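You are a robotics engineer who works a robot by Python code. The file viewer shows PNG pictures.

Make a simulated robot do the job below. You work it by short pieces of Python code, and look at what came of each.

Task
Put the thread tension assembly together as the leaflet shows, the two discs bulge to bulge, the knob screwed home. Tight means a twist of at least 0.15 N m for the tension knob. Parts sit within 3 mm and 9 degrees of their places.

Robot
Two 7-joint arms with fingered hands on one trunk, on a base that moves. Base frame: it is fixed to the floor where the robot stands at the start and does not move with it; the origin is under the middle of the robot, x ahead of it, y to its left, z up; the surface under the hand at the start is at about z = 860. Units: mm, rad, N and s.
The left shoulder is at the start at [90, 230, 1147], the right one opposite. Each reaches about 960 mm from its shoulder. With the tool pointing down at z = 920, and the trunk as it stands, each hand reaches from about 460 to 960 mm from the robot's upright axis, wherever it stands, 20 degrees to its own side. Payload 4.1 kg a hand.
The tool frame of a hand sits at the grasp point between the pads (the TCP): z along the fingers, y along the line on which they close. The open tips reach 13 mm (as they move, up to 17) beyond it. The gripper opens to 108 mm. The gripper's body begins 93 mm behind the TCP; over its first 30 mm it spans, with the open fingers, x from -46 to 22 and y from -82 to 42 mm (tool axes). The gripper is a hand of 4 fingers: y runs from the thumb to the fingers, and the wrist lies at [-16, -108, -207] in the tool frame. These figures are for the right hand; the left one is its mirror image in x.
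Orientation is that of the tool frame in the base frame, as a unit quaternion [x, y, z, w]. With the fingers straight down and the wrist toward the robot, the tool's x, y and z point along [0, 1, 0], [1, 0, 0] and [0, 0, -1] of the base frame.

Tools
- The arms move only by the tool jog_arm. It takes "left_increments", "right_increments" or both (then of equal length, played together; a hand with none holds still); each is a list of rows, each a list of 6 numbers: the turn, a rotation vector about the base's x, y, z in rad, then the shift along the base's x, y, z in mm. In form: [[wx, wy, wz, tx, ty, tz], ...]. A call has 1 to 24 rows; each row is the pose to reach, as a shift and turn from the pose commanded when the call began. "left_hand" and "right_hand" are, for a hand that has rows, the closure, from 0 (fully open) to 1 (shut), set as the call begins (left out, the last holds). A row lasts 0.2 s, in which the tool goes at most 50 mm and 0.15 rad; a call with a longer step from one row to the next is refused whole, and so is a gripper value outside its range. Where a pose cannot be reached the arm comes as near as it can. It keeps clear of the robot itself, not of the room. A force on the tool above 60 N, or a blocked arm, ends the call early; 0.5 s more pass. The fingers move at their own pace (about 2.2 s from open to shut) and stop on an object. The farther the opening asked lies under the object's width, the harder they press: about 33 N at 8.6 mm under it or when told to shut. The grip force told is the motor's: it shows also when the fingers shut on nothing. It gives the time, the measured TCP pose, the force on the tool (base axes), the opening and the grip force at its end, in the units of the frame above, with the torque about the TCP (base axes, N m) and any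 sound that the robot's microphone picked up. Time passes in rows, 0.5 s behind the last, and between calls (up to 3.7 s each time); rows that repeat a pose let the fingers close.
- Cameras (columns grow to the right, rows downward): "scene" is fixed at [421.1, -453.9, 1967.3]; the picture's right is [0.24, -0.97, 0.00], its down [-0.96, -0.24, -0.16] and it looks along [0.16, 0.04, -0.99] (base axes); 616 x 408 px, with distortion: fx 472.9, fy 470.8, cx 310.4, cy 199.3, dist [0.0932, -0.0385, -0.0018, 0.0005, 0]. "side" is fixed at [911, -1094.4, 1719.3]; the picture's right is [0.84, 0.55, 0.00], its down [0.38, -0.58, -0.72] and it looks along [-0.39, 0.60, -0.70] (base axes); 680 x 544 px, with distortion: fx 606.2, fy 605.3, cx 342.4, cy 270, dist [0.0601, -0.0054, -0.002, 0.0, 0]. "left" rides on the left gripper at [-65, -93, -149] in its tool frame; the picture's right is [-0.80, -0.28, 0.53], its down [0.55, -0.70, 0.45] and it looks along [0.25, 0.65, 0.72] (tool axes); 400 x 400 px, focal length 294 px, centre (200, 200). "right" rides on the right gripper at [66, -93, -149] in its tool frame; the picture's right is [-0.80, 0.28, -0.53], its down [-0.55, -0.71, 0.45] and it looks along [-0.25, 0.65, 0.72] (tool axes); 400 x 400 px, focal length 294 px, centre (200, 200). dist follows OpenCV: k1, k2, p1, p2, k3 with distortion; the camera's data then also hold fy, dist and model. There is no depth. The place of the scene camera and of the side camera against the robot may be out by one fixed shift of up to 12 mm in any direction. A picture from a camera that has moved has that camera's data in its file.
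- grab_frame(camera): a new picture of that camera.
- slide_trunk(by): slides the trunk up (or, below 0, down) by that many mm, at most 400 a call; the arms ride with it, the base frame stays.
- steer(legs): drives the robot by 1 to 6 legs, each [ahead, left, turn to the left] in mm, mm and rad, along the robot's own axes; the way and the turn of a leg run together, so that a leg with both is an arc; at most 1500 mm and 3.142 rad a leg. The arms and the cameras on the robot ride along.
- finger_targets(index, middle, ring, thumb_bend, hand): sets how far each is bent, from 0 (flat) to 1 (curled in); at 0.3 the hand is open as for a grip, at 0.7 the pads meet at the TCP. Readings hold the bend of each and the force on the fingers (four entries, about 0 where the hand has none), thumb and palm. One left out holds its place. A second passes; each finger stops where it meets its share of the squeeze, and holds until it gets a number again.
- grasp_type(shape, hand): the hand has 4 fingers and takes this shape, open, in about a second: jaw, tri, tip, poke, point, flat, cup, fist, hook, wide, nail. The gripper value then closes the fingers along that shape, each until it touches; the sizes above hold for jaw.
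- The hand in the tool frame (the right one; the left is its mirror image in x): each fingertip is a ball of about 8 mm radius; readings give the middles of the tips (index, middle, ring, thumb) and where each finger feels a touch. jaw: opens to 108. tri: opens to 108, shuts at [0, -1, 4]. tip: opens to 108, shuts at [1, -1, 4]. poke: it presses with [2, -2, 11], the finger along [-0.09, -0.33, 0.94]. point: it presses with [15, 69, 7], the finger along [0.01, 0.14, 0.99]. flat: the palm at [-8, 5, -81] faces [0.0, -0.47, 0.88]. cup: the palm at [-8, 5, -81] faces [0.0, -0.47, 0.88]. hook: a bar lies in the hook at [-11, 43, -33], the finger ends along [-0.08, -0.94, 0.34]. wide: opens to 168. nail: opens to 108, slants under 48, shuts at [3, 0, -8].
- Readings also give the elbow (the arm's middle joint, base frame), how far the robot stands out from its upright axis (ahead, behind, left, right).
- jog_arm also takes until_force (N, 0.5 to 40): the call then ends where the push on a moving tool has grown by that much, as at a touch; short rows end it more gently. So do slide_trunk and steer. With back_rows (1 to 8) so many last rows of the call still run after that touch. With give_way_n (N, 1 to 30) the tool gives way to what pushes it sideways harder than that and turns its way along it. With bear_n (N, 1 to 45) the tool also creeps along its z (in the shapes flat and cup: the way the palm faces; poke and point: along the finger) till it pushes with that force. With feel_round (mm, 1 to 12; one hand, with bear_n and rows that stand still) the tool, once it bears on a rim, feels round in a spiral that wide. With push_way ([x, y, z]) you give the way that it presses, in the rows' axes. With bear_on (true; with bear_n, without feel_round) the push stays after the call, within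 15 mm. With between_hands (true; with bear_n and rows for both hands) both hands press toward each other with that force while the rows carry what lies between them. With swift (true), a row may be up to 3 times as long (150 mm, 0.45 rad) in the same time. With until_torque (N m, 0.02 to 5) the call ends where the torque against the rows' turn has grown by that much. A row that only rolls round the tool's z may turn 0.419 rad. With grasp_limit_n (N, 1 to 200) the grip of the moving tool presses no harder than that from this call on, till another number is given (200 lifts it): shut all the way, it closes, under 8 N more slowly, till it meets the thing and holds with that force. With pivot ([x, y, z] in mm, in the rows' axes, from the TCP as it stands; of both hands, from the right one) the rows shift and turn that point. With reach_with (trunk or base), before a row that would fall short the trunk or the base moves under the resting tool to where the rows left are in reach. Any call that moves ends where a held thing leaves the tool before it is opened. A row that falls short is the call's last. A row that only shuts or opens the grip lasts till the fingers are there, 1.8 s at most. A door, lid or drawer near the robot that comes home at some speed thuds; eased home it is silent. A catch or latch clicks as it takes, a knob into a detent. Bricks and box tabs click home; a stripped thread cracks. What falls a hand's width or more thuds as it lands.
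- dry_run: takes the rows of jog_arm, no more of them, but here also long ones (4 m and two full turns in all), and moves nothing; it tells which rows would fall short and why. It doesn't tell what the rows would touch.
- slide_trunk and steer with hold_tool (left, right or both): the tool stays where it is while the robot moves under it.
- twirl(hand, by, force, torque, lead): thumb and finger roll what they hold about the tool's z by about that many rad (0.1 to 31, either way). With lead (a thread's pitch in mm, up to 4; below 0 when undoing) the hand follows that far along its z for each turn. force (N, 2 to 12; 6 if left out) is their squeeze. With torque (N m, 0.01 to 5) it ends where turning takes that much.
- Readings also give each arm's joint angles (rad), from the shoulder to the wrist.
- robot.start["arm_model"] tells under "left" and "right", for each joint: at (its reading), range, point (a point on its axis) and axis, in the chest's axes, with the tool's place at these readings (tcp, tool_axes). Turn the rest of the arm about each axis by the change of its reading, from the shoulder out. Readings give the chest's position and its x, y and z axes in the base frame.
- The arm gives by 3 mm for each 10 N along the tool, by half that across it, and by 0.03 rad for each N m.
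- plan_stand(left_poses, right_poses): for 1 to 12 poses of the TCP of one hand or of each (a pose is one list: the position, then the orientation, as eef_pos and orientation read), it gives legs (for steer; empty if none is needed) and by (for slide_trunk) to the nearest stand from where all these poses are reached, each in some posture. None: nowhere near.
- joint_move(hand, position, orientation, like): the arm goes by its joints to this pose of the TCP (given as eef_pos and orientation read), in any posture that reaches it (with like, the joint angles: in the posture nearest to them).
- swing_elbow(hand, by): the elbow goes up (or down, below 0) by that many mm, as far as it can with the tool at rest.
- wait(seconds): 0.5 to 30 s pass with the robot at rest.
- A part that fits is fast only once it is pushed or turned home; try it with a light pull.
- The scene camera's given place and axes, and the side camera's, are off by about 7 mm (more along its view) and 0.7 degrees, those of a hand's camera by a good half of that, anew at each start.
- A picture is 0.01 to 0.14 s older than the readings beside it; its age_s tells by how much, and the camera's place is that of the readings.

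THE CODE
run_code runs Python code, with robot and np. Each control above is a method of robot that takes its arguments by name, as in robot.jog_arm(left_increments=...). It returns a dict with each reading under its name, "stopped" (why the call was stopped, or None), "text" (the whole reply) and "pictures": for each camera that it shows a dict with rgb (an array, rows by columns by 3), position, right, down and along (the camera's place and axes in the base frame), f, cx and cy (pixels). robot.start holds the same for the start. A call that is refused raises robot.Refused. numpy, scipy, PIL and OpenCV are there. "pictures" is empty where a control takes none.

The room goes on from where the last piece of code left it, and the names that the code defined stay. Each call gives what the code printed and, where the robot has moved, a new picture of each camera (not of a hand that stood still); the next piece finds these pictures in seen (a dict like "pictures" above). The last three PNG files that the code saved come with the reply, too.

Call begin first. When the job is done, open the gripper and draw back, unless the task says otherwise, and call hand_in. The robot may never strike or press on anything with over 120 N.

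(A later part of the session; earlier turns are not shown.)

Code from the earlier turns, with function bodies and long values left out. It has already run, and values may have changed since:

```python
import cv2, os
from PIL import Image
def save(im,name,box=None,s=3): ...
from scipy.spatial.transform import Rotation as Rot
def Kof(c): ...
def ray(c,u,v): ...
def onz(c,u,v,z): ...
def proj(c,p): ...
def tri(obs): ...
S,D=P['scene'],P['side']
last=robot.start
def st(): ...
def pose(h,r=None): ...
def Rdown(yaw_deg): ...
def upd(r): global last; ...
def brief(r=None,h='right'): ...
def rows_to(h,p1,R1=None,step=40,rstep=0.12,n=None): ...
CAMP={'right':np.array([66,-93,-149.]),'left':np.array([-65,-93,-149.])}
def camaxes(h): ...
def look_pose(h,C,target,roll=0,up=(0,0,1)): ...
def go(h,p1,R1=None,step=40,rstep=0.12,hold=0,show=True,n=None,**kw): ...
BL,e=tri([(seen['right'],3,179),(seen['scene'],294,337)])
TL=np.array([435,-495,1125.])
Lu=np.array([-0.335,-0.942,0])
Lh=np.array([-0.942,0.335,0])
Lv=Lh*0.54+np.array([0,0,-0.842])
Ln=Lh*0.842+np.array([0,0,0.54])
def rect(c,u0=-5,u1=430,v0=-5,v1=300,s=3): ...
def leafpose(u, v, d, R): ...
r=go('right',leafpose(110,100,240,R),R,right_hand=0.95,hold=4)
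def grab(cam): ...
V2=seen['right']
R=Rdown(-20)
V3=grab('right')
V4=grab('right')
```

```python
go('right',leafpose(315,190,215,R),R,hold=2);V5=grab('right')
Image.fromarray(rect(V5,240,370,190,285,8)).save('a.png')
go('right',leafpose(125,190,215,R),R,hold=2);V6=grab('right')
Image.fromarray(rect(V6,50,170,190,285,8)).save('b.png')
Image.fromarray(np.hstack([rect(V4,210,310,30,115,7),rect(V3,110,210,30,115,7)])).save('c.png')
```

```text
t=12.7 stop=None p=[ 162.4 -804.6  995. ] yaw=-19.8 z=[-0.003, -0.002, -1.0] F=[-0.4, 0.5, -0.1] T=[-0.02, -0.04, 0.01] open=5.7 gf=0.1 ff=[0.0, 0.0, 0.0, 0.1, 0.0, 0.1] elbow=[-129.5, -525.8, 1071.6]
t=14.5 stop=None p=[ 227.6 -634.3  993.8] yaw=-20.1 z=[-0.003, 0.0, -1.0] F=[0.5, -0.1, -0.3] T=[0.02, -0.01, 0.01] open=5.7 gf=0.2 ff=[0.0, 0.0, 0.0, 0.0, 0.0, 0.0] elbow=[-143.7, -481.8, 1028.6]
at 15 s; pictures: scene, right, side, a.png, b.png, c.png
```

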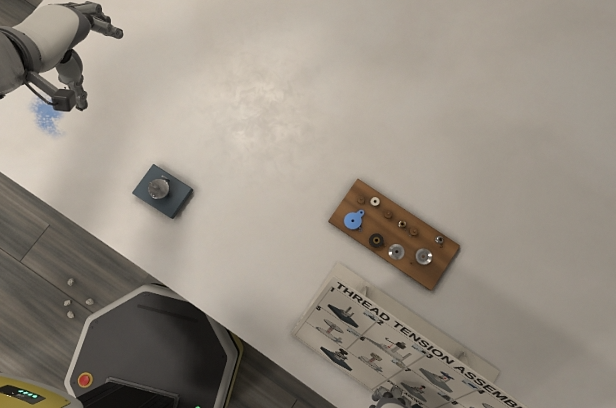

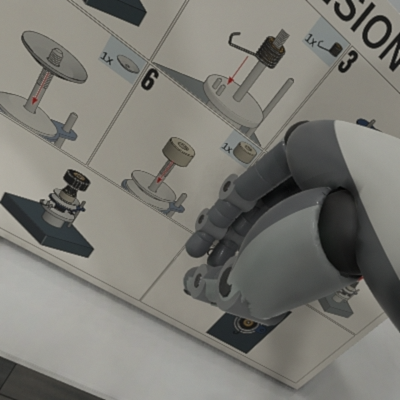

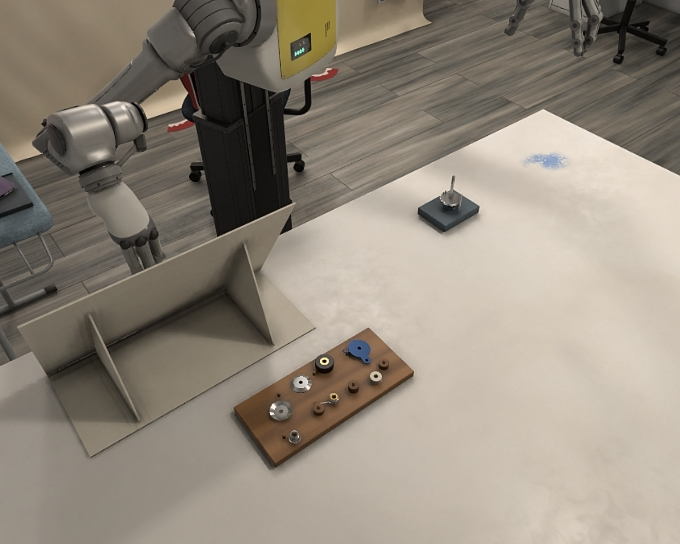

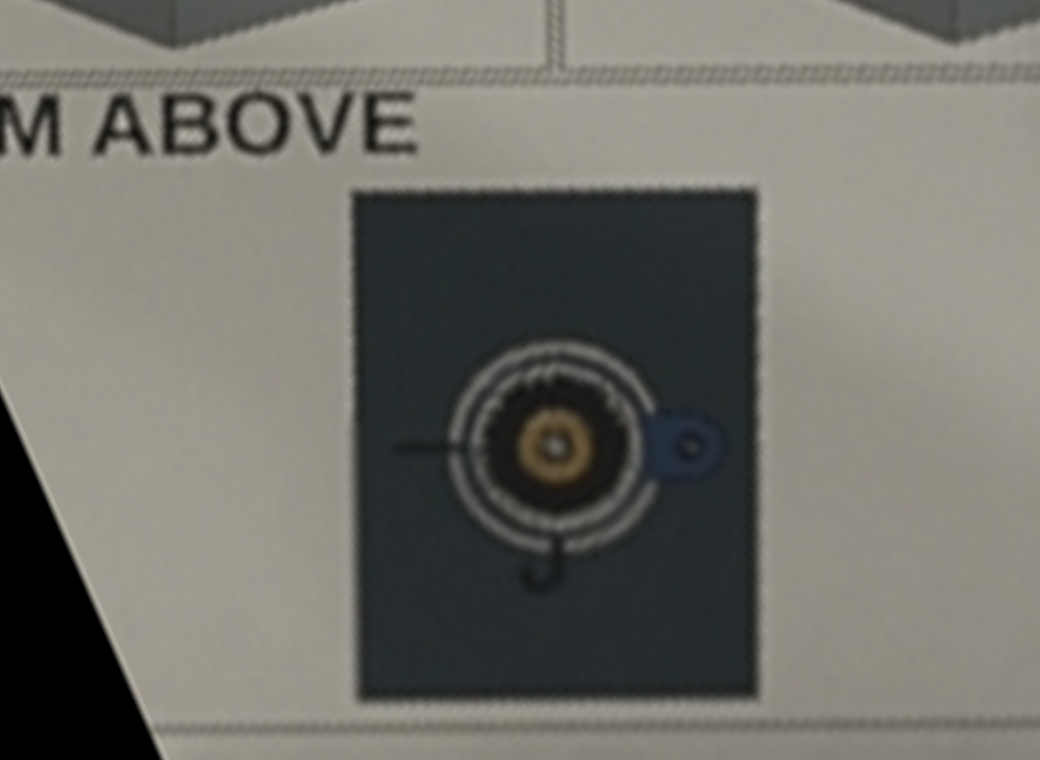

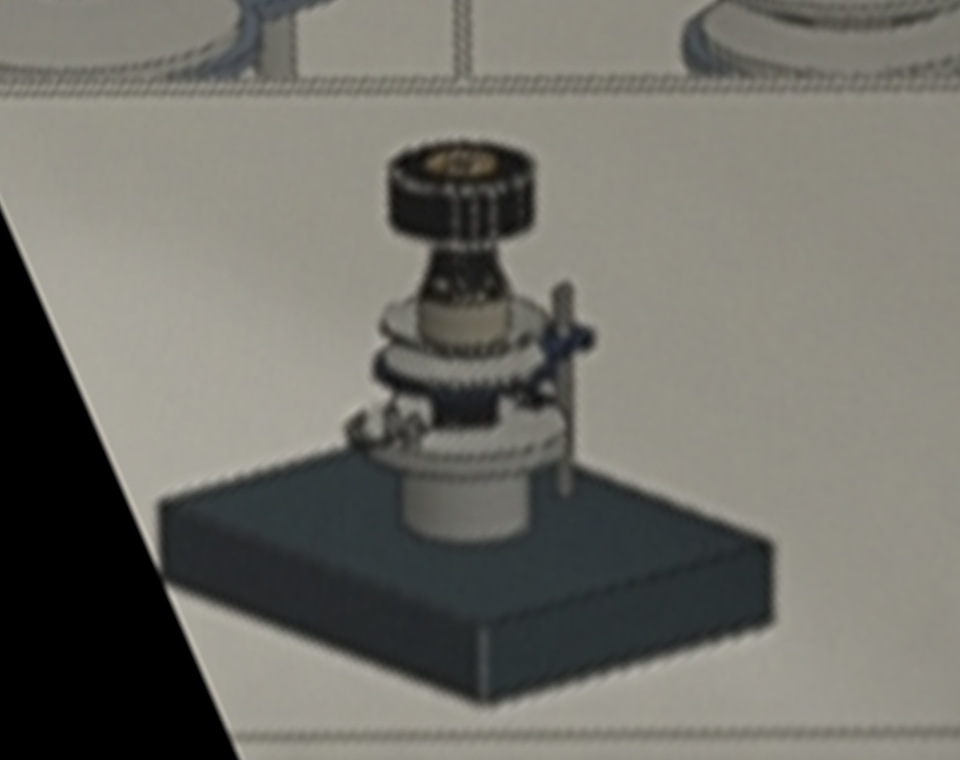

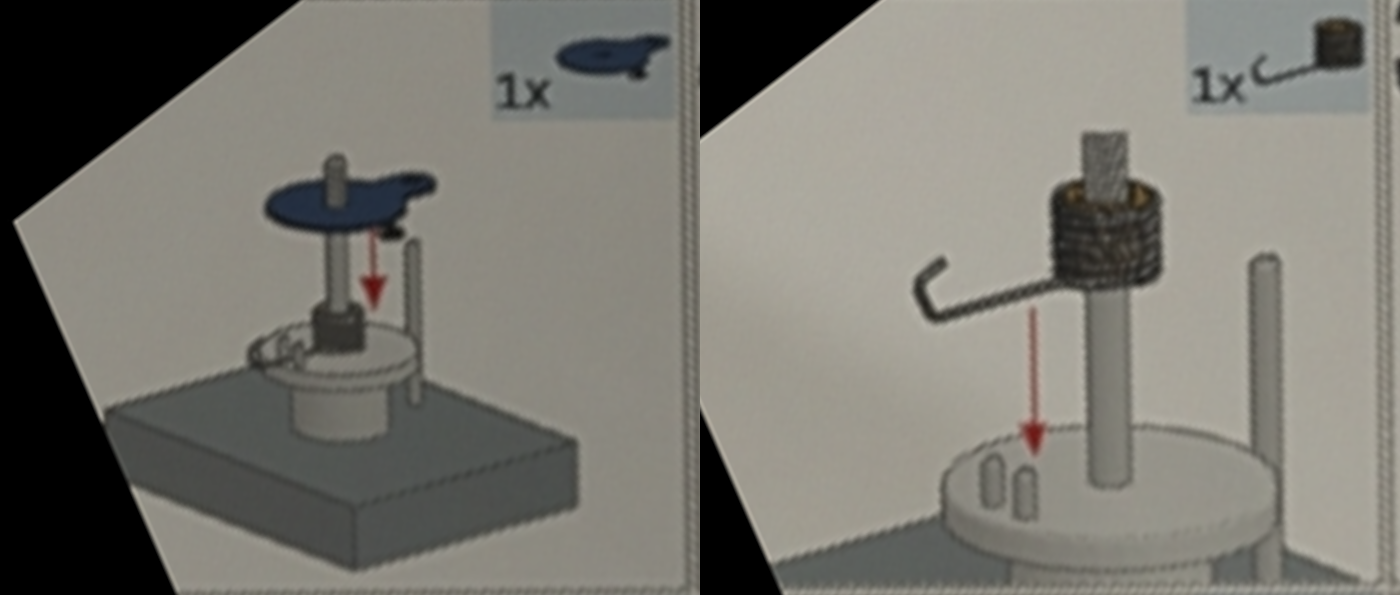

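```python
import time
go('right',[215,-560,1100],Rdown(-20))
go('right',[250,-480,1240],Rdown(-20))
upd(robot.slide_trunk(by=60));brief()
AM=robot.start['arm_model']
def fk(h,q,chest=None):
    m=AM[h];Rr=np.eye(3);t=np.zeros(3);pts=[];axs=[]
    for i in range(7):
        a=Rr@np.array(m['axis'][i]);a/=np.linalg.norm(a);p=Rr@np.array(m['point'][i])+t
        pts.append(p);axs.append(a)
        Q=Rot.from_rotvec(a*(q[i]-m['at'][i])).as_matrix()
        Rr=Q@Rr;t=Q@(t-p)+p
    tcp=Rr@np.array(m['tcp'])+t;Rt=Rr@np.array(m['tool_axes']).T
    if chest is None: chest=(np.array(last['chest position']),np.array(last['chest axes']).T)
    c,A=chest
    return A@tcp+c,A@Rt,np.array(pts)@A.T+c,np.array(axs)@A.T
for h in ('right','left'):
    a=fk(h,last[h+'_joint angles']);print(a[0],last[h+'_eef_pos'],a[2][3],last[h+'_elbow'],np.linalg.norm(a[2][3]-a[2][1]),np.linalg.norm(a[2][3]-a[2][5]))
print(onz(S,155,285,250),onz(S,90,316,250),onz(S,243,345,250))
```

```text
t=15.8 stop=None p=[ 220.4 -601.1 1042.2] yaw=-20.0 z=[-0.004, -0.001, -1.0] F=[1.0, 0.2, 0.4] T=[0.01, -0.01, -0.03] open=5.7 gf=0.0 ff=[0.1, 0.0, 0.0, 0.0, 0.0, 0.1] elbow=[-202.5, -498.6, 1132.1]
t=16.6 stop=None p=[ 220.2 -599.5 1045.6] yaw=-20.0 z=[0.0, 0.01, -1.0] F=[0.2, -0.1, -0.2] T=[0.0, -0.02, -0.03] open=5.8 gf=0.0 ff=[0.0, 0.0, 0.0, 0.0, 0.0, 0.1] elbow=[-219.1, -503.1, 1192.7]
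t=17.9 stop=None p=[ 221.  -599.9 1104.5] yaw=-20.0 z=[0.0, 0.01, -1.0] F=[0.4, 0.2, 0.0] T=[0.01, -0.02, -0.02] open=5.8 gf=0.0 ff=[0.0, 0.0, 0.1, 0.1, 0.0, 0.1] elbow=[-220.3, -503.2, 1253.9]
[ 216.36 -596.93 1107.26] [221.0, -599.9, 1104.5] [-221.93 -502.95 1253.8 ] [-220.3, -503.2, 1253.9] 384.1643595058873 343.6500129014322
[ 644.87  -59.68 1336.97] [649.7, -63.2, 1335.6] [ 429.79  266.74 1495.96] [431.6, 266.6, 1496.7] 384.22105272979945 331.98718275651055
[263.4   72.97 250.  ] [110.35 255.86 250.  ] [ 140.08 -283.22  250.  ]
at 18 s; pictures: scene, right, left, side
```

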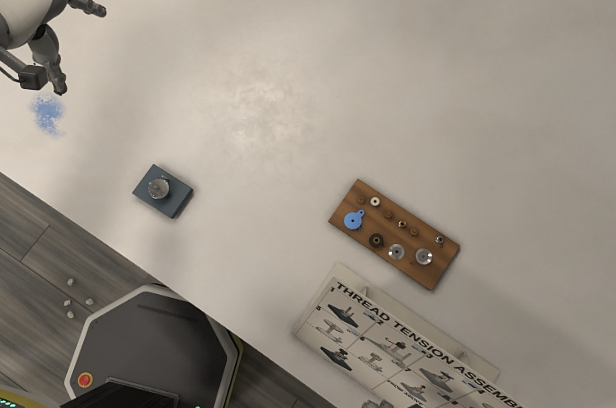

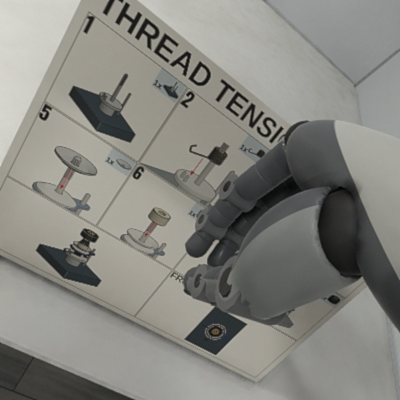

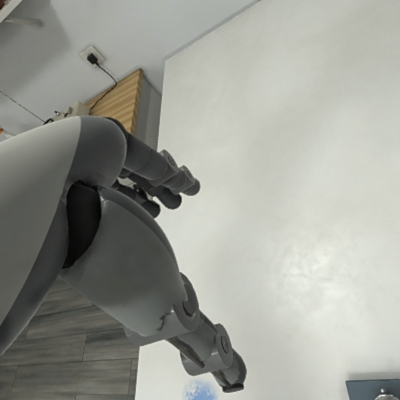

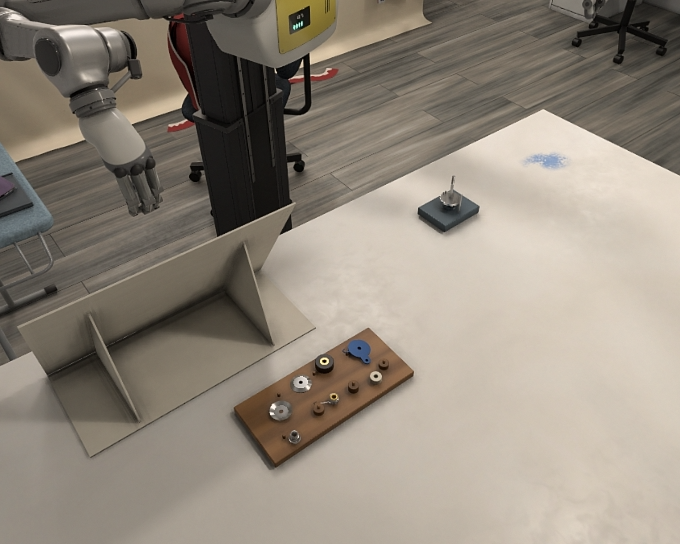

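```python
print(last['right_joint angles'])
def dry(h,wps):
    p0,R0=pose(h)
    rows=[list(np.r_[(R*R0.inv()).as_rotvec(),np.array(p)-p0]) for p,R in wps]
    r=robot.dry_run(**{h+'_increments':rows});print(r['text']);return r
dry('right',[([225,-660,1180],Rdown(-20)),([260,-680,1260],Rdown(-25)),([450,-620,1260],Rdown(-40)),([620,-560,1240],Rdown(-70))])
```

```text
[-1.166, 0.901, 1.124, 2.513, 1.246, -1.114, 0.461]
every row is in reach
right fingertips at the last pose, as now bent (base frame): [[631.0, -565.0, 1238.0], [614.0, -571.0, 1238.0], [598.0, -578.0, 1242.0], [617.0, -547.0, 1238.0]]
at 18 s; pictures: scene, side
```

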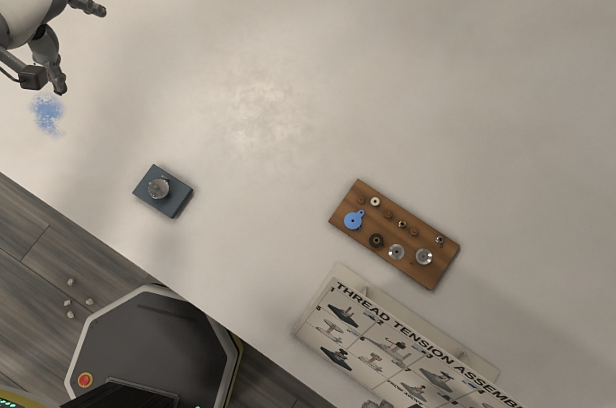

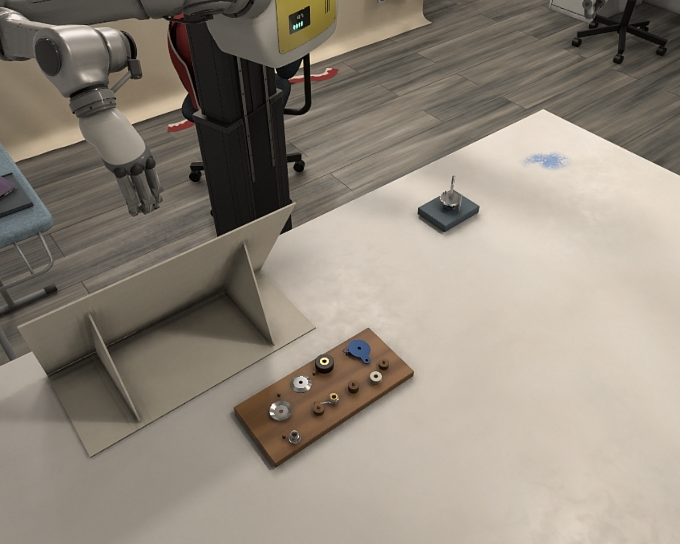

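```python
def path(h,wps,tol=15,**kw):
    for p,R in wps:
        r=go(h,p,R,**kw)
        e=np.linalg.norm(pose(h)[0]-np.array(p))
        if r['stopped'] or e>tol:
            print('HALT: off by',e,r['stopped']);print(r['text'][:400]);return False
    return True
path('right',[([225,-660,1180],Rdown(-20)),([260,-680,1260],Rdown(-25)),([450,-620,1260],Rdown(-40)),([620,-560,1240],Rdown(-70))])
print(last['right_joint angles'])
```

```text
t=18.9 stop=None p=[ 226.8 -658.3 1181.5] yaw=-20.0 z=[-0.002, -0.001, -1.0] F=[0.3, -0.2, 0.9] T=[-0.02, 0.01, -0.02] open=5.8 gf=0.1 ff=[0.0, 0.0, 0.0, 0.0, 0.1, 0.0] elbow=[-165.3, -539.9, 1208.5]
t=20.0 stop=None p=[ 258.  -678.5 1259.7] yaw=-24.9 z=[-0.001, -0.003, -1.0] F=[-0.5, -0.3, 0.0] T=[-0.02, 0.02, 0.02] open=5.8 gf=0.0 ff=[0.0, 0.0, 0.0, 0.0, 0.0, 0.0] elbow=[-109.1, -582.8, 1249.4]
t=21.6 stop=None p=[ 450.8 -619.8 1264. ] yaw=-39.9 z=[-0.002, 0.004, -1.0] F=[0.2, -1.3, 0.6] T=[-0.01, -0.02, 0.02] open=5.8 gf=0.0 ff=[0.0, 0.0, 0.0, 0.1, 0.1, 0.1] elbow=[27.2, -614.3, 1367.4]
t=23.1 stop=None p=[ 617.4 -563.4 1238.3] yaw=-70.3 z=[0.004, -0.001, -1.0] F=[-0.2, -0.7, 0.2] T=[0.0, 0.0, -0.01] open=5.8 gf=0.1 ff=[0.1, 0.0, 0.2, 0.1, 0.1, 0.0] elbow=[224.5, -519.9, 1501.7]
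[-0.909, 2.363, 0.785, 1.695, 1.456, -1.328, 1.817]
at 23 s; pictures: scene, right, side
```

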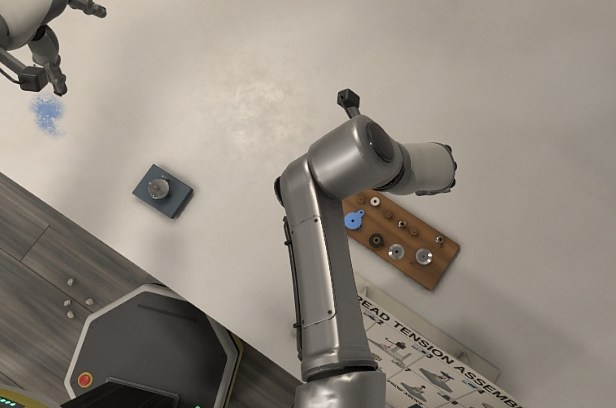

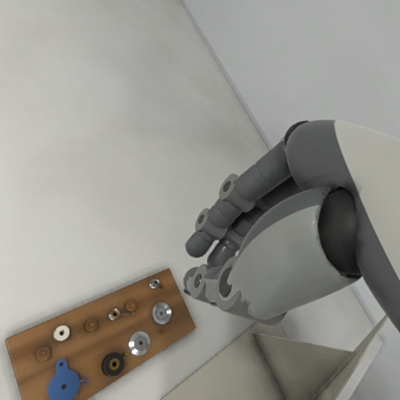

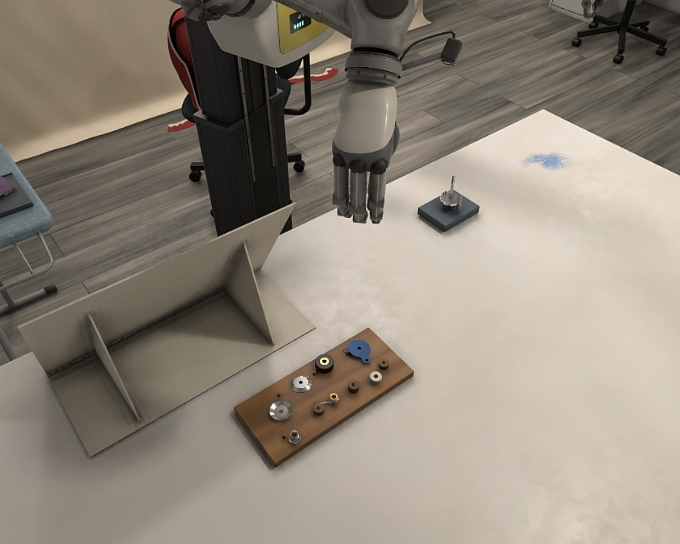

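```python
from scipy.optimize import least_squares
def segdist(p1,p2,q1,q2,n=25):
    s=np.linspace(0,1,n)[:,None];Pp=p1+(p2-p1)*s
    d=q2-q1;t=np.clip((Pp-q1)@d/(d@d),0,1)[:,None]
    return np.linalg.norm(Pp-(q1+t*d),axis=1).min()
TR=TL+Lu*425;BLc=TL+Lv*300
def clear(h,q=None,chest=None):
    q=q if q is not None else last[h+'_joint angles']
    tcp,Rt,pts,ax=fk(h,q,chest)
    cam=tcp+Rt@CAMP[h]
    out=[]
    for a,b in [(pts[3],pts[5]),(pts[5],tcp),(pts[5],cam)]:
        out.append(min(segdist(a,b,TL,TR),segdist(a,b,TL,BLc)))
    return np.round(out)
def ik(h,p,R,q0=None,chest=None,elz=None):
    q0=np.array(q0 if q0 is not None else last[h+'_joint angles']);rg=np.array(AM[h]['range'])
    def f(q):
        t,Rt,pts,_=fk(h,q,chest)
        e=[t-p,200*Rot.from_matrix(Rt@R.as_matrix().T).as_rotvec(),0.5*(q-q0)]
        if elz is not None: e.append([0.02*(pts[3][2]-elz)])
        return np.concatenate(e)
    s=least_squares(f,np.clip(q0,rg[:,0]+.02,rg[:,1]-.02),bounds=(rg[:,0]+.01,rg[:,1]-.01))
    return s.x,np.linalg.norm(s.fun[:6])
parts={'check':(590,-625),'blue':(572,-518),'d1':(526,-631),'d2':(531,-692),'cream':(629,-558),'cone':(565,-740),'knob':(550,-590)}
for nm,xy in parts.items():
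    for yaw in (-20,-50,-70,-90,-110):
        q,e=ik('right',np.array([*xy,880.]),Rdown(yaw),elz=1400)
        print(nm,yaw,round(e,1),clear('right',q),q,fk('right',q)[2][3].round())
for yaw in (0,-20,-50,-70,-90,-110,-130):
    q,e=ik('right',np.array([530,-71,920.]),Rdown(yaw),elz=1400)
    print('fix',yaw,round(e,1),clear('right',q),q,fk('right',q)[2][3].round())
```

```text
check -20 108.5 [60. 51. 45.] [-1.14  2.56 -0.04  1.65 -0.29 -0.23  2.99] [ 283. -498. 1466.]
check -50 102.7 [64. 56. 63.] [-1.14  2.56 -0.02  1.75  0.3  -0.32  2.86] [ 283. -497. 1466.]
check -70 107.0 [69. 62. 69.] [-1.14  2.56  0.04  1.81  0.71 -0.42  2.79] [ 284. -496. 1466.]
check -90 115.9 [77. 68. 77.] [-1.14  2.56  0.11  1.83  1.03 -0.52  2.8 ] [ 286. -494. 1466.]
check -110 127.4 [87. 75. 87.] [-1.14  2.56  0.18  1.83  1.32 -0.61  2.86] [ 287. -493. 1467.]
blue -20 84.1 [41. 19. 37.] [-1.14  2.56  0.04  1.79 -0.3  -0.3   2.99] [ 284. -496. 1466.]
blue -50 87.3 [50. 32. 50.] [-1.14  2.56  0.1   1.93  0.38 -0.47  2.8 ] [ 286. -495. 1466.]
blue -70 95.2 [61. 43. 61.] [-1.14  2.56  0.17  1.98  0.73 -0.57  2.81] [ 287. -493. 1467.]
blue -90 105.7 [73. 52. 73.] [-1.14  2.56  0.25  1.99  1.03 -0.66  2.87] [ 289. -491. 1467.]
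blue -110 117.2 [83. 59. 83.] [-1.14  2.56  0.32  1.98  1.31 -0.72  2.97] [ 290. -490. 1468.]
d1 -20 79.0 [35.  9.  1.] [-1.14  2.55  0.09  1.78  2.85  0.29 -0.18] [ 284. -497. 1466.]
d1 -50 77.6 [37. 21. 29.] [-1.14  2.56 -0.1   1.8   0.17 -0.34  2.99] [ 281. -499. 1465.]
d1 -70 79.9 [40. 27. 38.] [-1.14  2.56 -0.05  1.86  0.58 -0.43  2.91] [ 283. -498. 1465.]
d1 -90 87.3 [48. 36. 48.] [-1.14  2.56  0.04  1.89  0.96 -0.53  2.88] [ 284. -496. 1466.]
d1 -110 97.9 [59. 46. 59.] [-1.14  2.56  0.11  1.89  1.29 -0.61  2.91] [ 286. -494. 1466.]
d2 -20 95.0 [42. 17.  8.] [-1.14  2.45  0.1   1.69  2.85  0.22 -0.27] [ 255. -523. 1460.]
d2 -50 93.6 [47. 32. 41.] [-1.14  2.47 -0.12  1.69  0.09 -0.27  2.99] [ 258. -520. 1461.]
d2 -70 94.2 [54. 43. 54.] [-1.14  2.55 -0.12  1.76  0.55 -0.34  2.92] [ 280. -500. 1465.]
d2 -90 99.9 [61. 50. 61.] [-1.14  2.56 -0.05  1.81  0.96 -0.44  2.85] [ 283. -498. 1465.]
d2 -110 109.9 [70. 58. 70.] [-1.14  2.56  0.03  1.81  1.29 -0.53  2.86] [ 284. -496. 1466.]
cream -20 113.7 [67. 58. 60.] [-1.14  2.56  0.06  1.68 -0.28 -0.23  2.99] [ 285. -496. 1466.]
cream -50 114.4 [73. 65. 73.] [-1.14  2.56  0.11  1.81  0.45 -0.38  2.73] [ 286. -494. 1466.]
cream -70 121.6 [80. 69. 80.] [-1.14  2.56  0.17  1.86  0.78 -0.49  2.73] [ 287. -493. 1467.]
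cream -90 132.2 [89. 76. 89.] [-1.14  2.56  0.24  1.88  1.06 -0.59  2.8 ] [ 288. -492. 1467.]
cream -110 144.3 [99. 82. 99.] [-1.14  2.56  0.3   1.87  1.33 -0.66  2.89] [ 290. -490. 1468.]
cone -20 124.6 [61. 44. 34.] [-1.14  2.44  0.09  1.61  2.71  0.18 -0.14] [ 253. -524. 1460.]
cone -50 122.3 [71. 60. 68.] [-1.14  2.46 -0.11  1.61  0.18 -0.23  2.89] [ 253. -524. 1460.]
cone -70 122.4 [78. 69. 78.] [-1.14  2.53 -0.11  1.68  0.62 -0.3   2.82] [ 273. -507. 1464.]
cone -90 127.7 [84. 75. 84.] [-1.14  2.56 -0.07  1.72  1.   -0.38  2.79] [ 282. -498. 1465.]
cone -110 137.5 [91. 80. 91.] [-1.14  2.56  0.    1.73  1.31 -0.48  2.8 ] [ 284. -497. 1466.]
knob -20 85.2 [39. 21. 15.] [-1.14  2.55 -0.04  1.73 -0.31 -0.28  2.99] [ 280. -500. 1465.]
knob -50 80.6 [40. 25. 33.] [-1.14  2.56 -0.03  1.84  0.24 -0.38  2.93] [ 283. -498. 1466.]
knob -70 85.5 [45. 32. 44.] [-1.14  2.56  0.05  1.9   0.66 -0.48  2.85] [ 285. -496. 1466.]
knob -90 94.5 [54. 41. 54.] [-1.14  2.56  0.12  1.92  1.   -0.58  2.86] [ 286. -494. 1466.]
knob -110 105.7 [65. 50. 65.] [-1.14  2.56  0.2   1.92  1.3  -0.66  2.92] [ 288. -493. 1467.]
fix 0 176.1 [260. 266. 268.] [-1.14  2.56  0.6   2.35  0.18 -0.52  2.36] [ 294. -483. 1473.]
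fix -20 187.4 [266. 272. 277.] [-1.14  2.56  0.64  2.4   0.4  -0.64  2.5 ] [ 294. -482. 1473.]
fix -50 206.2 [275. 277. 288.] [-1.14  2.56  0.72  2.45  0.74 -0.77  2.75] [ 295. -480. 1475.]
fix -70 217.9 [279. 278. 293.] [-1.14  2.56  0.78  2.46  0.98 -0.82  2.95] [ 295. -479. 1476.]
fix -90 228.5 [279. 275. 292.] [-1.14  2.56  0.88  2.41  1.33 -0.84  2.99] [ 296. -477. 1478.]
fix -110 239.6 [270. 265. 278.] [-1.14  2.56  0.93  2.33  1.7  -0.83  2.99] [ 296. -476. 1480.]
fix -130 249.7 [249. 247. 245.] [-1.14  2.56  0.93  2.23  2.05 -0.79  2.99] [ 296. -476. 1480.]
at 23 s; pictures: none, as the robot has not moved
```

```python
rng=np.random.default_rng(0)
def iks(h,p,R,chest=None,n=14):
    rg=np.array(AM[h]['range']);out=[]
    for i in range(n):
        q0=rg[:,0]+(rg[:,1]-rg[:,0])*rng.uniform(.15,.85,7)
        def f(q):
            t,Rt,pts,_=fk(h,q,chest)
            return np.concatenate([t-p,200*Rot.from_matrix(Rt@R.as_matrix().T).as_rotvec(),0.05*(q-q0)])
        s=least_squares(f,q0,bounds=(rg[:,0]+.05,rg[:,1]-.05),max_nfev=40)
        if np.linalg.norm(s.fun[:6])<1: out.append(s.x)
    return out
t0=time.time()
for nm in ['d2','check']:
    for yaw in (-70,-100):
        sol=iks('right',np.array([*parts[nm],880.]),Rdown(yaw))
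        sol.sort(key=lambda q:-clear('right',q)[0])
        for q in sol[:4]: print(nm,yaw,clear('right',q),q,fk('right',q)[2][3].round())
print(time.time()-t0)
```

```text
d2 -70 [43. 84. 84.] [ 1.42  0.39  2.37  1.25 -1.36 -0.45 -0.38] [ 463. -311. 1257.]
d2 -70 [39. 84. 84.] [1.36 0.3  2.41 1.61 2.44 0.58 2.14] [ 461. -282. 1222.]
d2 -70 [37. 84. 84.] [ 1.33  0.3   2.18  1.26 -1.24 -0.59 -0.3 ] [ 459. -291. 1216.]
d2 -70 [36. 84. 84.] [ 1.12  0.18  1.81  1.29 -1.04 -0.83 -0.12] [ 431. -270. 1137.]
d2 -100 [ 75. 128. 128.] [ 1.31  0.23  2.16  1.54  1.73  0.63 -2.95] [ 457. -267. 1200.]
d2 -100 [ 75. 128. 128.] [ 1.3   0.22  2.15  1.54  1.73  0.64 -2.95] [ 456. -267. 1198.]
d2 -100 [ 66. 128. 128.] [ 0.93  0.16  1.46  1.12 -1.29 -1.09  0.82] [ 396. -280. 1081.]
d2 -100 [ 64. 128. 128.] [ 0.89  0.16  1.4   1.12 -1.23 -1.13  0.84] [ 389. -284. 1072.]
check -70 [ 93. 115. 115.] [1.44 0.17 2.42 1.6  2.32 0.48 2.32] [ 467. -229. 1236.]
check -70 [ 91. 115. 115.] [ 1.16  0.04  1.77  1.25 -1.2  -0.8   0.12] [ 434. -218. 1139.]
check -70 [ 86. 115. 115.] [ 0.86  0.03  1.25  1.28 -0.91 -1.08  0.32] [ 379. -238. 1055.]
check -70 [ 63. 115. 115.] [ 0.56  0.16  1.04  1.55  2.61  1.35 -2.92] [ 299. -305.  991.]
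check -100 [134. 164. 164.] [ 1.57  0.37  2.52  1.42  0.89  0.36 -2.37] [ 473. -282. 1306.]
check -100 [120. 164. 164.] [ 0.88  0.09  1.2   1.06 -1.23 -1.25  1.03] [ 387. -256. 1066.]
check -100 [ 97. 164. 164.] [ 0.67  0.21  0.71  1.09 -0.82 -1.49  1.17] [ 340. -308. 1024.]
check -100 [ 83. 164. 164.] [ 1.31  1.16 -2.05  1.04 -1.71  1.1  -1.06] [ 350. -517. 1313.]
11.867227792739868
at 23 s; pictures: none, as the robot has not moved
```

```python
path('right',[([560,-540,1330],Rdown(-40))])
r=upd(robot.joint_move(hand='right',position=[455,-497,1340],orientation=list(Rdown(0).as_quat()),like=robot.start['right_joint angles']));brief()
print(r['right_joint angles'])
def chest_at(x,y,hd,z):
    return (np.array([x,y,z]),Rot.from_euler('z',hd,degrees=True).as_matrix())
def ik2(h,p,R,q0,chest):
    q0=np.array(q0);rg=np.array(AM[h]['range'])
    def f(q):
        t,Rt,pts,_=fk(h,q,chest)
        return np.concatenate([t-p,200*Rot.from_matrix(Rt@R.as_matrix().T).as_rotvec(),1.0*(q-q0)])
    s=least_squares(f,q0,bounds=(rg[:,0]+.03,rg[:,1]-.03),max_nfev=60)
    return s.x,np.linalg.norm(s.fun[:6])
ch=chest_at(-15,-45,-85,1240)
for nm,xy in parts.items():
    for yaw in (-50,-80,-110):
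        q,e=ik2('left',np.array([*xy,880.]),Rdown(yaw),[1.0,0.9,-1.2,1.2,-1.2,1.0,-1.0],ch)
        print(nm,yaw,round(e,1),clear('left',q,ch),q,fk('left',q,ch)[2][3].round())
```

```text
t=24.6 stop=None p=[ 559.5 -541.1 1327.6] yaw=-39.7 z=[0.001, -0.006, -1.0] F=[1.0, -0.1, -0.5] T=[0.04, 0.0, 0.0] open=5.8 gf=0.0 ff=[0.1, 0.0, 0.1, 0.0, 0.0, 0.1] elbow=[136.4, -569.6, 1481.5]
t=26.4 stop=None p=[ 455.7 -497.2 1340.5] yaw=-0.2 z=[0.006, -0.003, -1.0] F=[-0.2, -0.2, -0.7] T=[0.02, 0.0, -0.04] open=5.8 gf=0.1 ff=[0.0, 0.0, 0.0, 0.1, 0.0, 0.0] elbow=[86.1, -619.8, 1343.9]
[-0.063, 1.646, 0.778, 2.145, 1.658, -1.59, 0.611]
check -50 0.0 [106. 111. 111.] [ 1.08  1.41 -1.47  1.42 -2.11  0.77 -1.91] [ 586. -254. 1262.]
check -80 0.0 [155. 158. 127.] [ 0.82  1.44 -1.23  1.3  -1.57  0.49 -2.95] [ 598. -217. 1231.]
check -110 0.0 [176. 213. 159.] [ 1.64  1.19 -2.54  1.2  -2.8  -0.45 -1.51] [ 524. -342. 1340.]
blue -50 0.0 [113. 113.  73.] [ 0.91  1.63 -1.37  1.8  -2.29  0.82 -1.69] [ 607. -175. 1288.]
blue -80 0.0 [164. 164. 109.] [ 0.85  1.68 -1.44  1.66 -1.82  0.34 -2.59] [ 609. -153. 1295.]
blue -110 7.9 [210. 208. 169.] [ 1.72  1.48 -2.54  1.58 -2.83 -0.27 -1.7 ] [ 572. -247. 1364.]
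d1 -50 0.0 [51. 60. 60.] [ 1.12  1.36 -1.47  1.55 -2.21  0.91 -1.74] [ 576. -275. 1260.]
d1 -80 0.0 [ 97. 100.  89.] [ 1.01  1.43 -1.43  1.46 -1.84  0.51 -2.56] [ 590. -243. 1254.]
d1 -110 0.0 [130. 153. 108.] [ 1.72  1.17 -2.54  1.39 -2.8  -0.28 -1.47] [ 512. -350. 1359.]
d2 -50 0.0 [66. 81. 81.] [ 1.2   1.23 -1.54  1.31 -2.1   0.85 -1.86] [ 551. -320. 1252.]
d2 -80 0.0 [105. 123. 107.] [ 1.01  1.29 -1.36  1.22 -1.7   0.55 -2.77] [ 571. -284. 1225.]
d2 -110 0.0 [124. 178. 133.] [ 1.65  1.02 -2.54  1.13 -2.79 -0.41 -1.38] [ 480. -392. 1333.]
cream -50 0.0 [145. 145. 127.] [ 0.96  1.57 -1.42  1.53 -2.11  0.69 -1.93] [ 603. -195. 1279.]
cream -80 7.2 [191. 191. 142.] [ 0.6   1.58 -1.09  1.41 -1.56  0.42 -2.97] [ 611. -158. 1249.]
cream -110 1.1 [230. 250. 197.] [ 1.64  1.36 -2.54  1.28 -2.83 -0.48 -1.61] [ 557. -289. 1346.]
cone -50 0.0 [ 89. 125. 124.] [ 1.21  1.12 -1.56  1.   -1.92  0.76 -2.11] [ 529. -350. 1236.]
cone -80 8.3 [116. 159. 136.] [ 1.03  1.17 -1.33  0.96 -1.57  0.57 -2.97] [ 550. -316. 1203.]
cone -110 76.6 [ 97. 128. 125.] [ 1.34  1.22 -1.97  1.17 -1.57  0.17 -2.97] [ 543. -330. 1275.]
knob -50 0.0 [69. 69. 68.] [ 1.04  1.46 -1.43  1.64 -2.23  0.87 -1.74] [ 592. -235. 1268.]
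knob -80 0.0 [119. 119.  84.] [ 0.94  1.53 -1.41  1.53 -1.81  0.45 -2.6 ] [ 601. -206. 1266.]
knob -110 1.0 [160. 172. 124.] [ 1.72  1.28 -2.54  1.46 -2.83 -0.28 -1.54] [ 537. -314. 1363.]
at 26 s; pictures: scene, right, side
```

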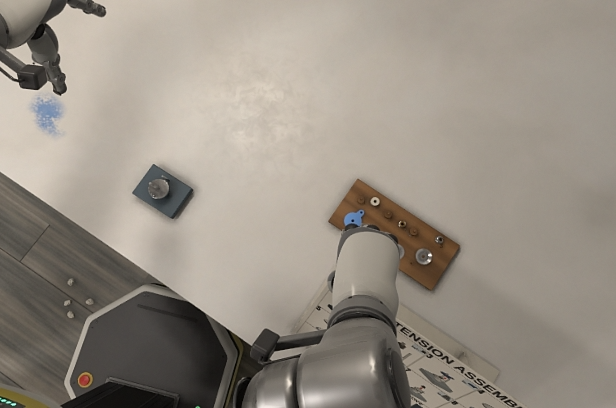

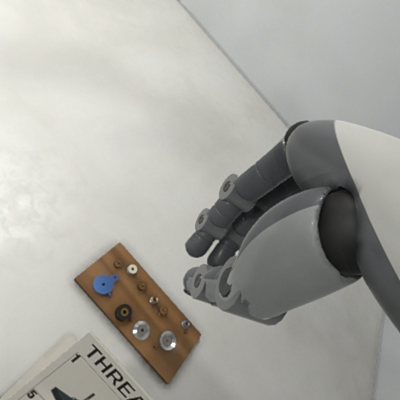

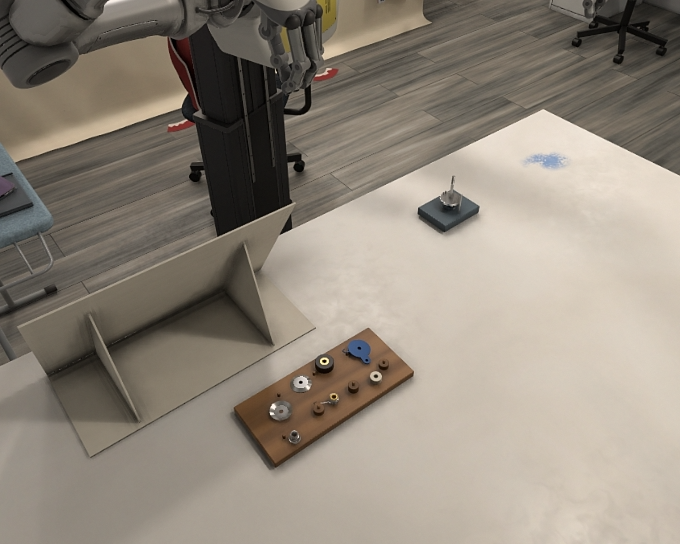

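```python
upd(robot.slide_trunk(by=-60))
r=upd(robot.grasp_type(shape='tip',hand='left'));print(r['left_fingertips'],r['left_opening'])
views=[]
def snap(h='left',tag=''):
    r=robot.grab_frame(camera=h)
    c=dict(r['pictures'][h]);
    rr=r if h+'_eef_pos' in r else last
    c['tcp'],c['R']=pose(h,rr);c['tips']=np.array(rr[h+'_fingertips']);c['hand']=h;c['tag']=tag
    views.append(c)
    return c
ok=path('left',[([560,-40,1150],Rdown(-25)),([520,-60,1030],Rdown(-40))],hold=2)
c=snap(tag='fix');print(c['R'].inv().apply(c['position']-c['tcp']))
print(robot.grab_frame(camera='left')['text'])
save(c['rgb'],'a.png',None,2.5)
```

```text
[[0.4, 61.1, 3.1], [9.8, -4.2, -49.0], [27.2, -8.7, -54.7], [7.2, -60.7, 2.0]] 100.5
t=31.1 stop=None p=[ 558.   -40.4 1151. ] yaw=-25.1 z=[0.002, 0.001, -1.0] F=[0.3, 0.5, 0.3] T=[0.01, -0.02, -0.01] open=100.5 gf=0.0 ff=[0.0, 0.1, 0.0, 0.0, 0.1, 0.1] elbow=[439.6, 357.2, 1378.3]
t=32.7 stop=None p=[ 520.6  -58.1 1029.6] yaw=-39.7 z=[0.002, 0.001, -1.0] F=[-0.3, 0.2, -0.4] T=[-0.02, 0.0, 0.06] open=100.5 gf=0.2 ff=[0.0, 0.0, 0.0, 0.0, 0.0, 0.0] elbow=[455.5, 354.7, 1303.9]
[ -64.45  -91.32 -148.49]
taken
at 34 s; pictures: scene, right, left, side, a.png
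```

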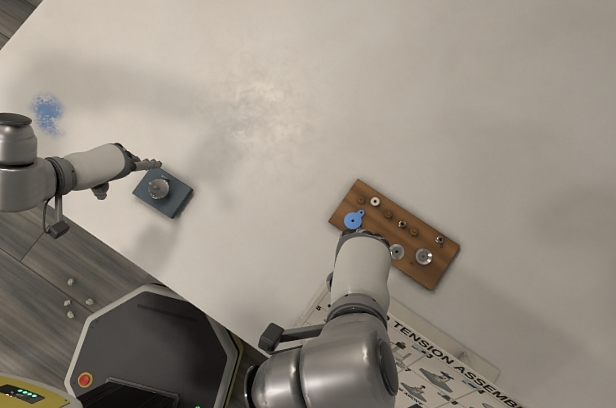

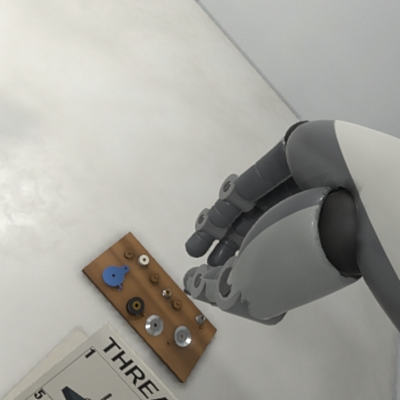

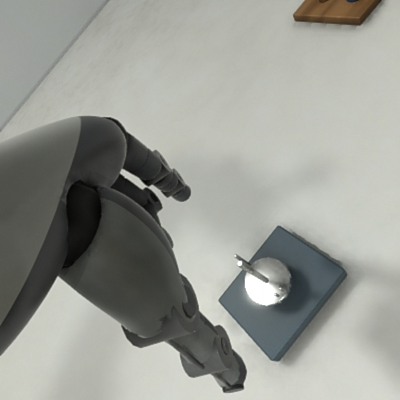

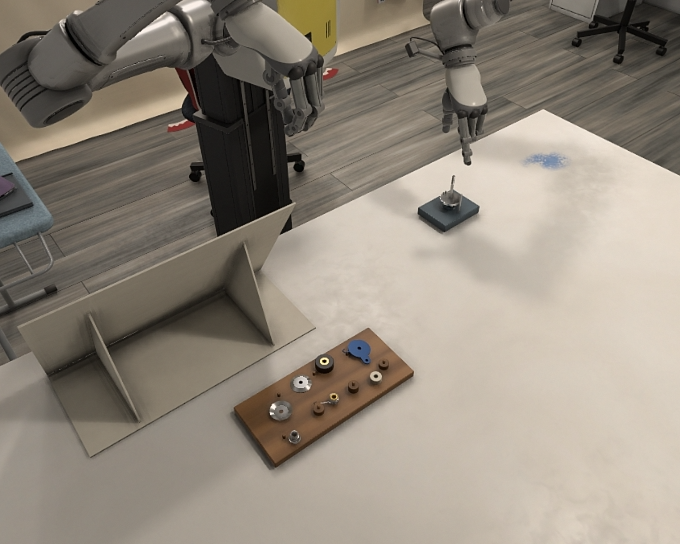

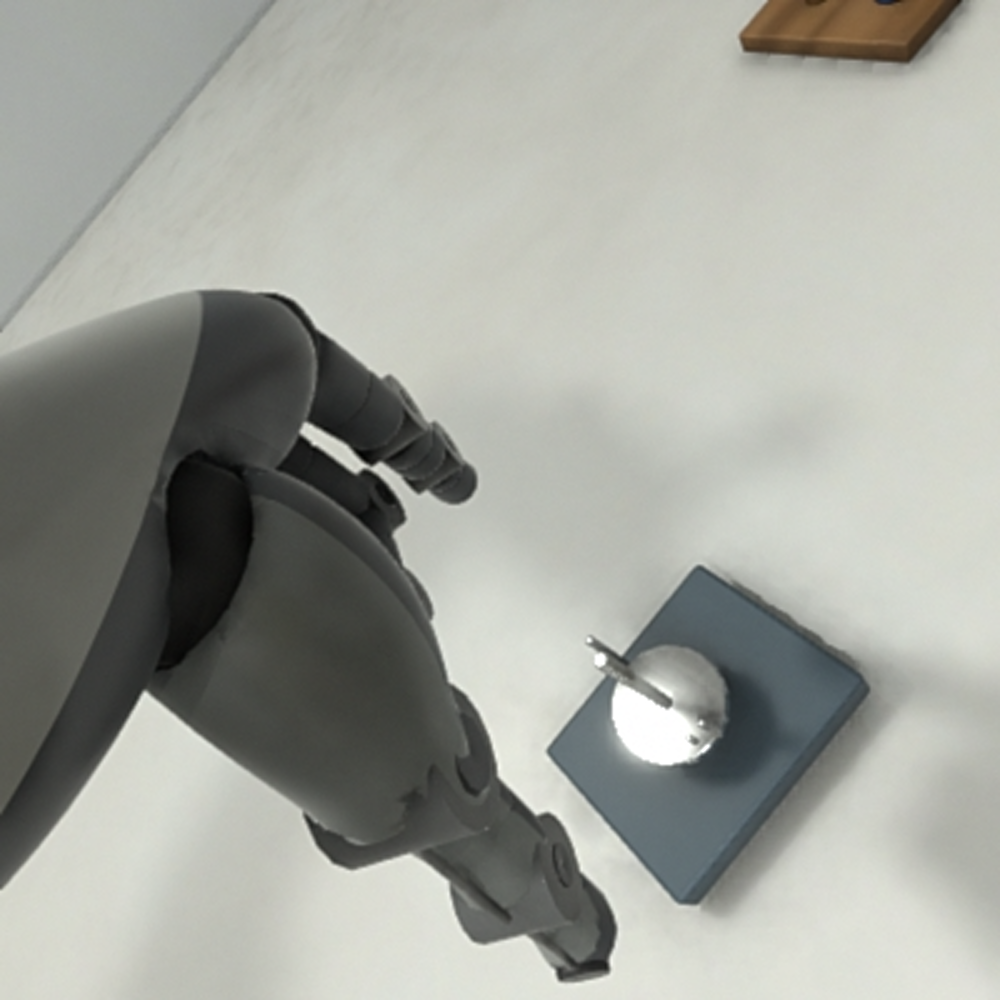

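```python
def snap(h='left',tag='',w=0.5):
    if w: upd(robot.wait(seconds=w))
    r=robot.grab_frame(camera=h)
    c=dict(r['pictures'][h]);
    c['tcp'],c['R']=pose(h);c['tips']=np.array(last[h+'_fingertips']);c['hand']=h;c['tag']=tag
    c['q']=np.array(last[h+'_joint angles'])
    views.append(c)
    A=c['R'].inv().apply(np.array([c['right'],c['down'],c['along']]))
    print(len(views)-1,tag,'tcp',c['tcp'],'cam in tool',c['R'].inv().apply(c['position']-c['tcp']),np.round(A[2],4).tolist())
    return c
F0=np.array([530,-68,0.])
def around(F,yaw,dx,dy,z):
    R=Rdown(yaw);return F*[1,1,0]+R.apply([dx,dy,0])+[0,0,z],R
views.clear()
snap(tag='fix')
for yaw,dx,dy,z in [(-10,50,-60,985),(-10,30,-10,1020),(-60,60,-70,985),(-90,30,-30,1010),(-120,60,-70,985),(-120,30,-10,1020)]:
    if not path('left',[around(F0,yaw,dx,dy,z)],show=False): break
    snap(tag='fix')
    print(last['left_joint angles'],last['left_elbow'])
def mont(ims,name,cols=3,s=1):
    ims=[cv2.resize(i,None,fx=s,fy=s,interpolation=cv2.INTER_CUBIC) if s!=1 else i for i in ims]
    while len(ims)%cols: ims.append(np.zeros_like(ims[0]))
    Image.fromarray(np.vstack([np.hstack(ims[i:i+cols]) for i in range(0,len(ims),cols)])).save(name)
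mont([v['rgb'] for v in views[1:]],'a.png',3)
```

```text
0 fix tcp [ 520.9  -57.7 1029.9] cam in tool [ -64.76  -93.02 -149.6 ] [0.2503, 0.6488, 0.7186]
1 fix tcp [477.8 -11.2 984.9] cam in tool [ -64.41  -91.01 -149.07] [0.2495, 0.6489, 0.7188]
[1.504, 0.653, -1.382, 2.147, -2.251, 1.497, -1.461] [459.4, 336.3, 1275.4]
2 fix tcp [ 524.5  -38.4 1020.2] cam in tool [ -64.57  -91.48 -148.55] [0.2483, 0.6498, 0.7185]
[1.567, 0.627, -1.34, 1.969, -2.155, 1.449, -1.592] [464.6, 317.3, 1296.8]
3 fix tcp [549.2  25.7 986.2] cam in tool [ -65.27  -93.02 -148.02] [0.2491, 0.6479, 0.7198]
[1.408, 0.932, -1.436, 1.841, -1.712, 0.723, -2.922] [416.3, 439.9, 1270.9]
HALT: off by 62.78861361743864 None
time: 46.4
left_eef_pos: [548.3, 19.4, 987.4]
left_orientation: [0.971, 0.24, 0.0, -0.001]
left_force: [0.5, 0.7, 0.2]
left_torque: [0.01, 0.01, 0.02]
left_opening: 100.4
left_gripper_force: 0.1
left_shape: tip
left_bend: [0.31, 0.93, 0.95, 0.31]
left_finger forces: [0.0, 0.0, 0.0, 0.0, 0.0, 0.0]
left_fingertips: [[0.4, 61.1, 3.1], [9.6, -3.8, -51.0], [27.7, -7.7, -60.0], [7.2, -60.7, 2.0]]
left_j
at 47 s; pictures: scene, left, side, a.png
```

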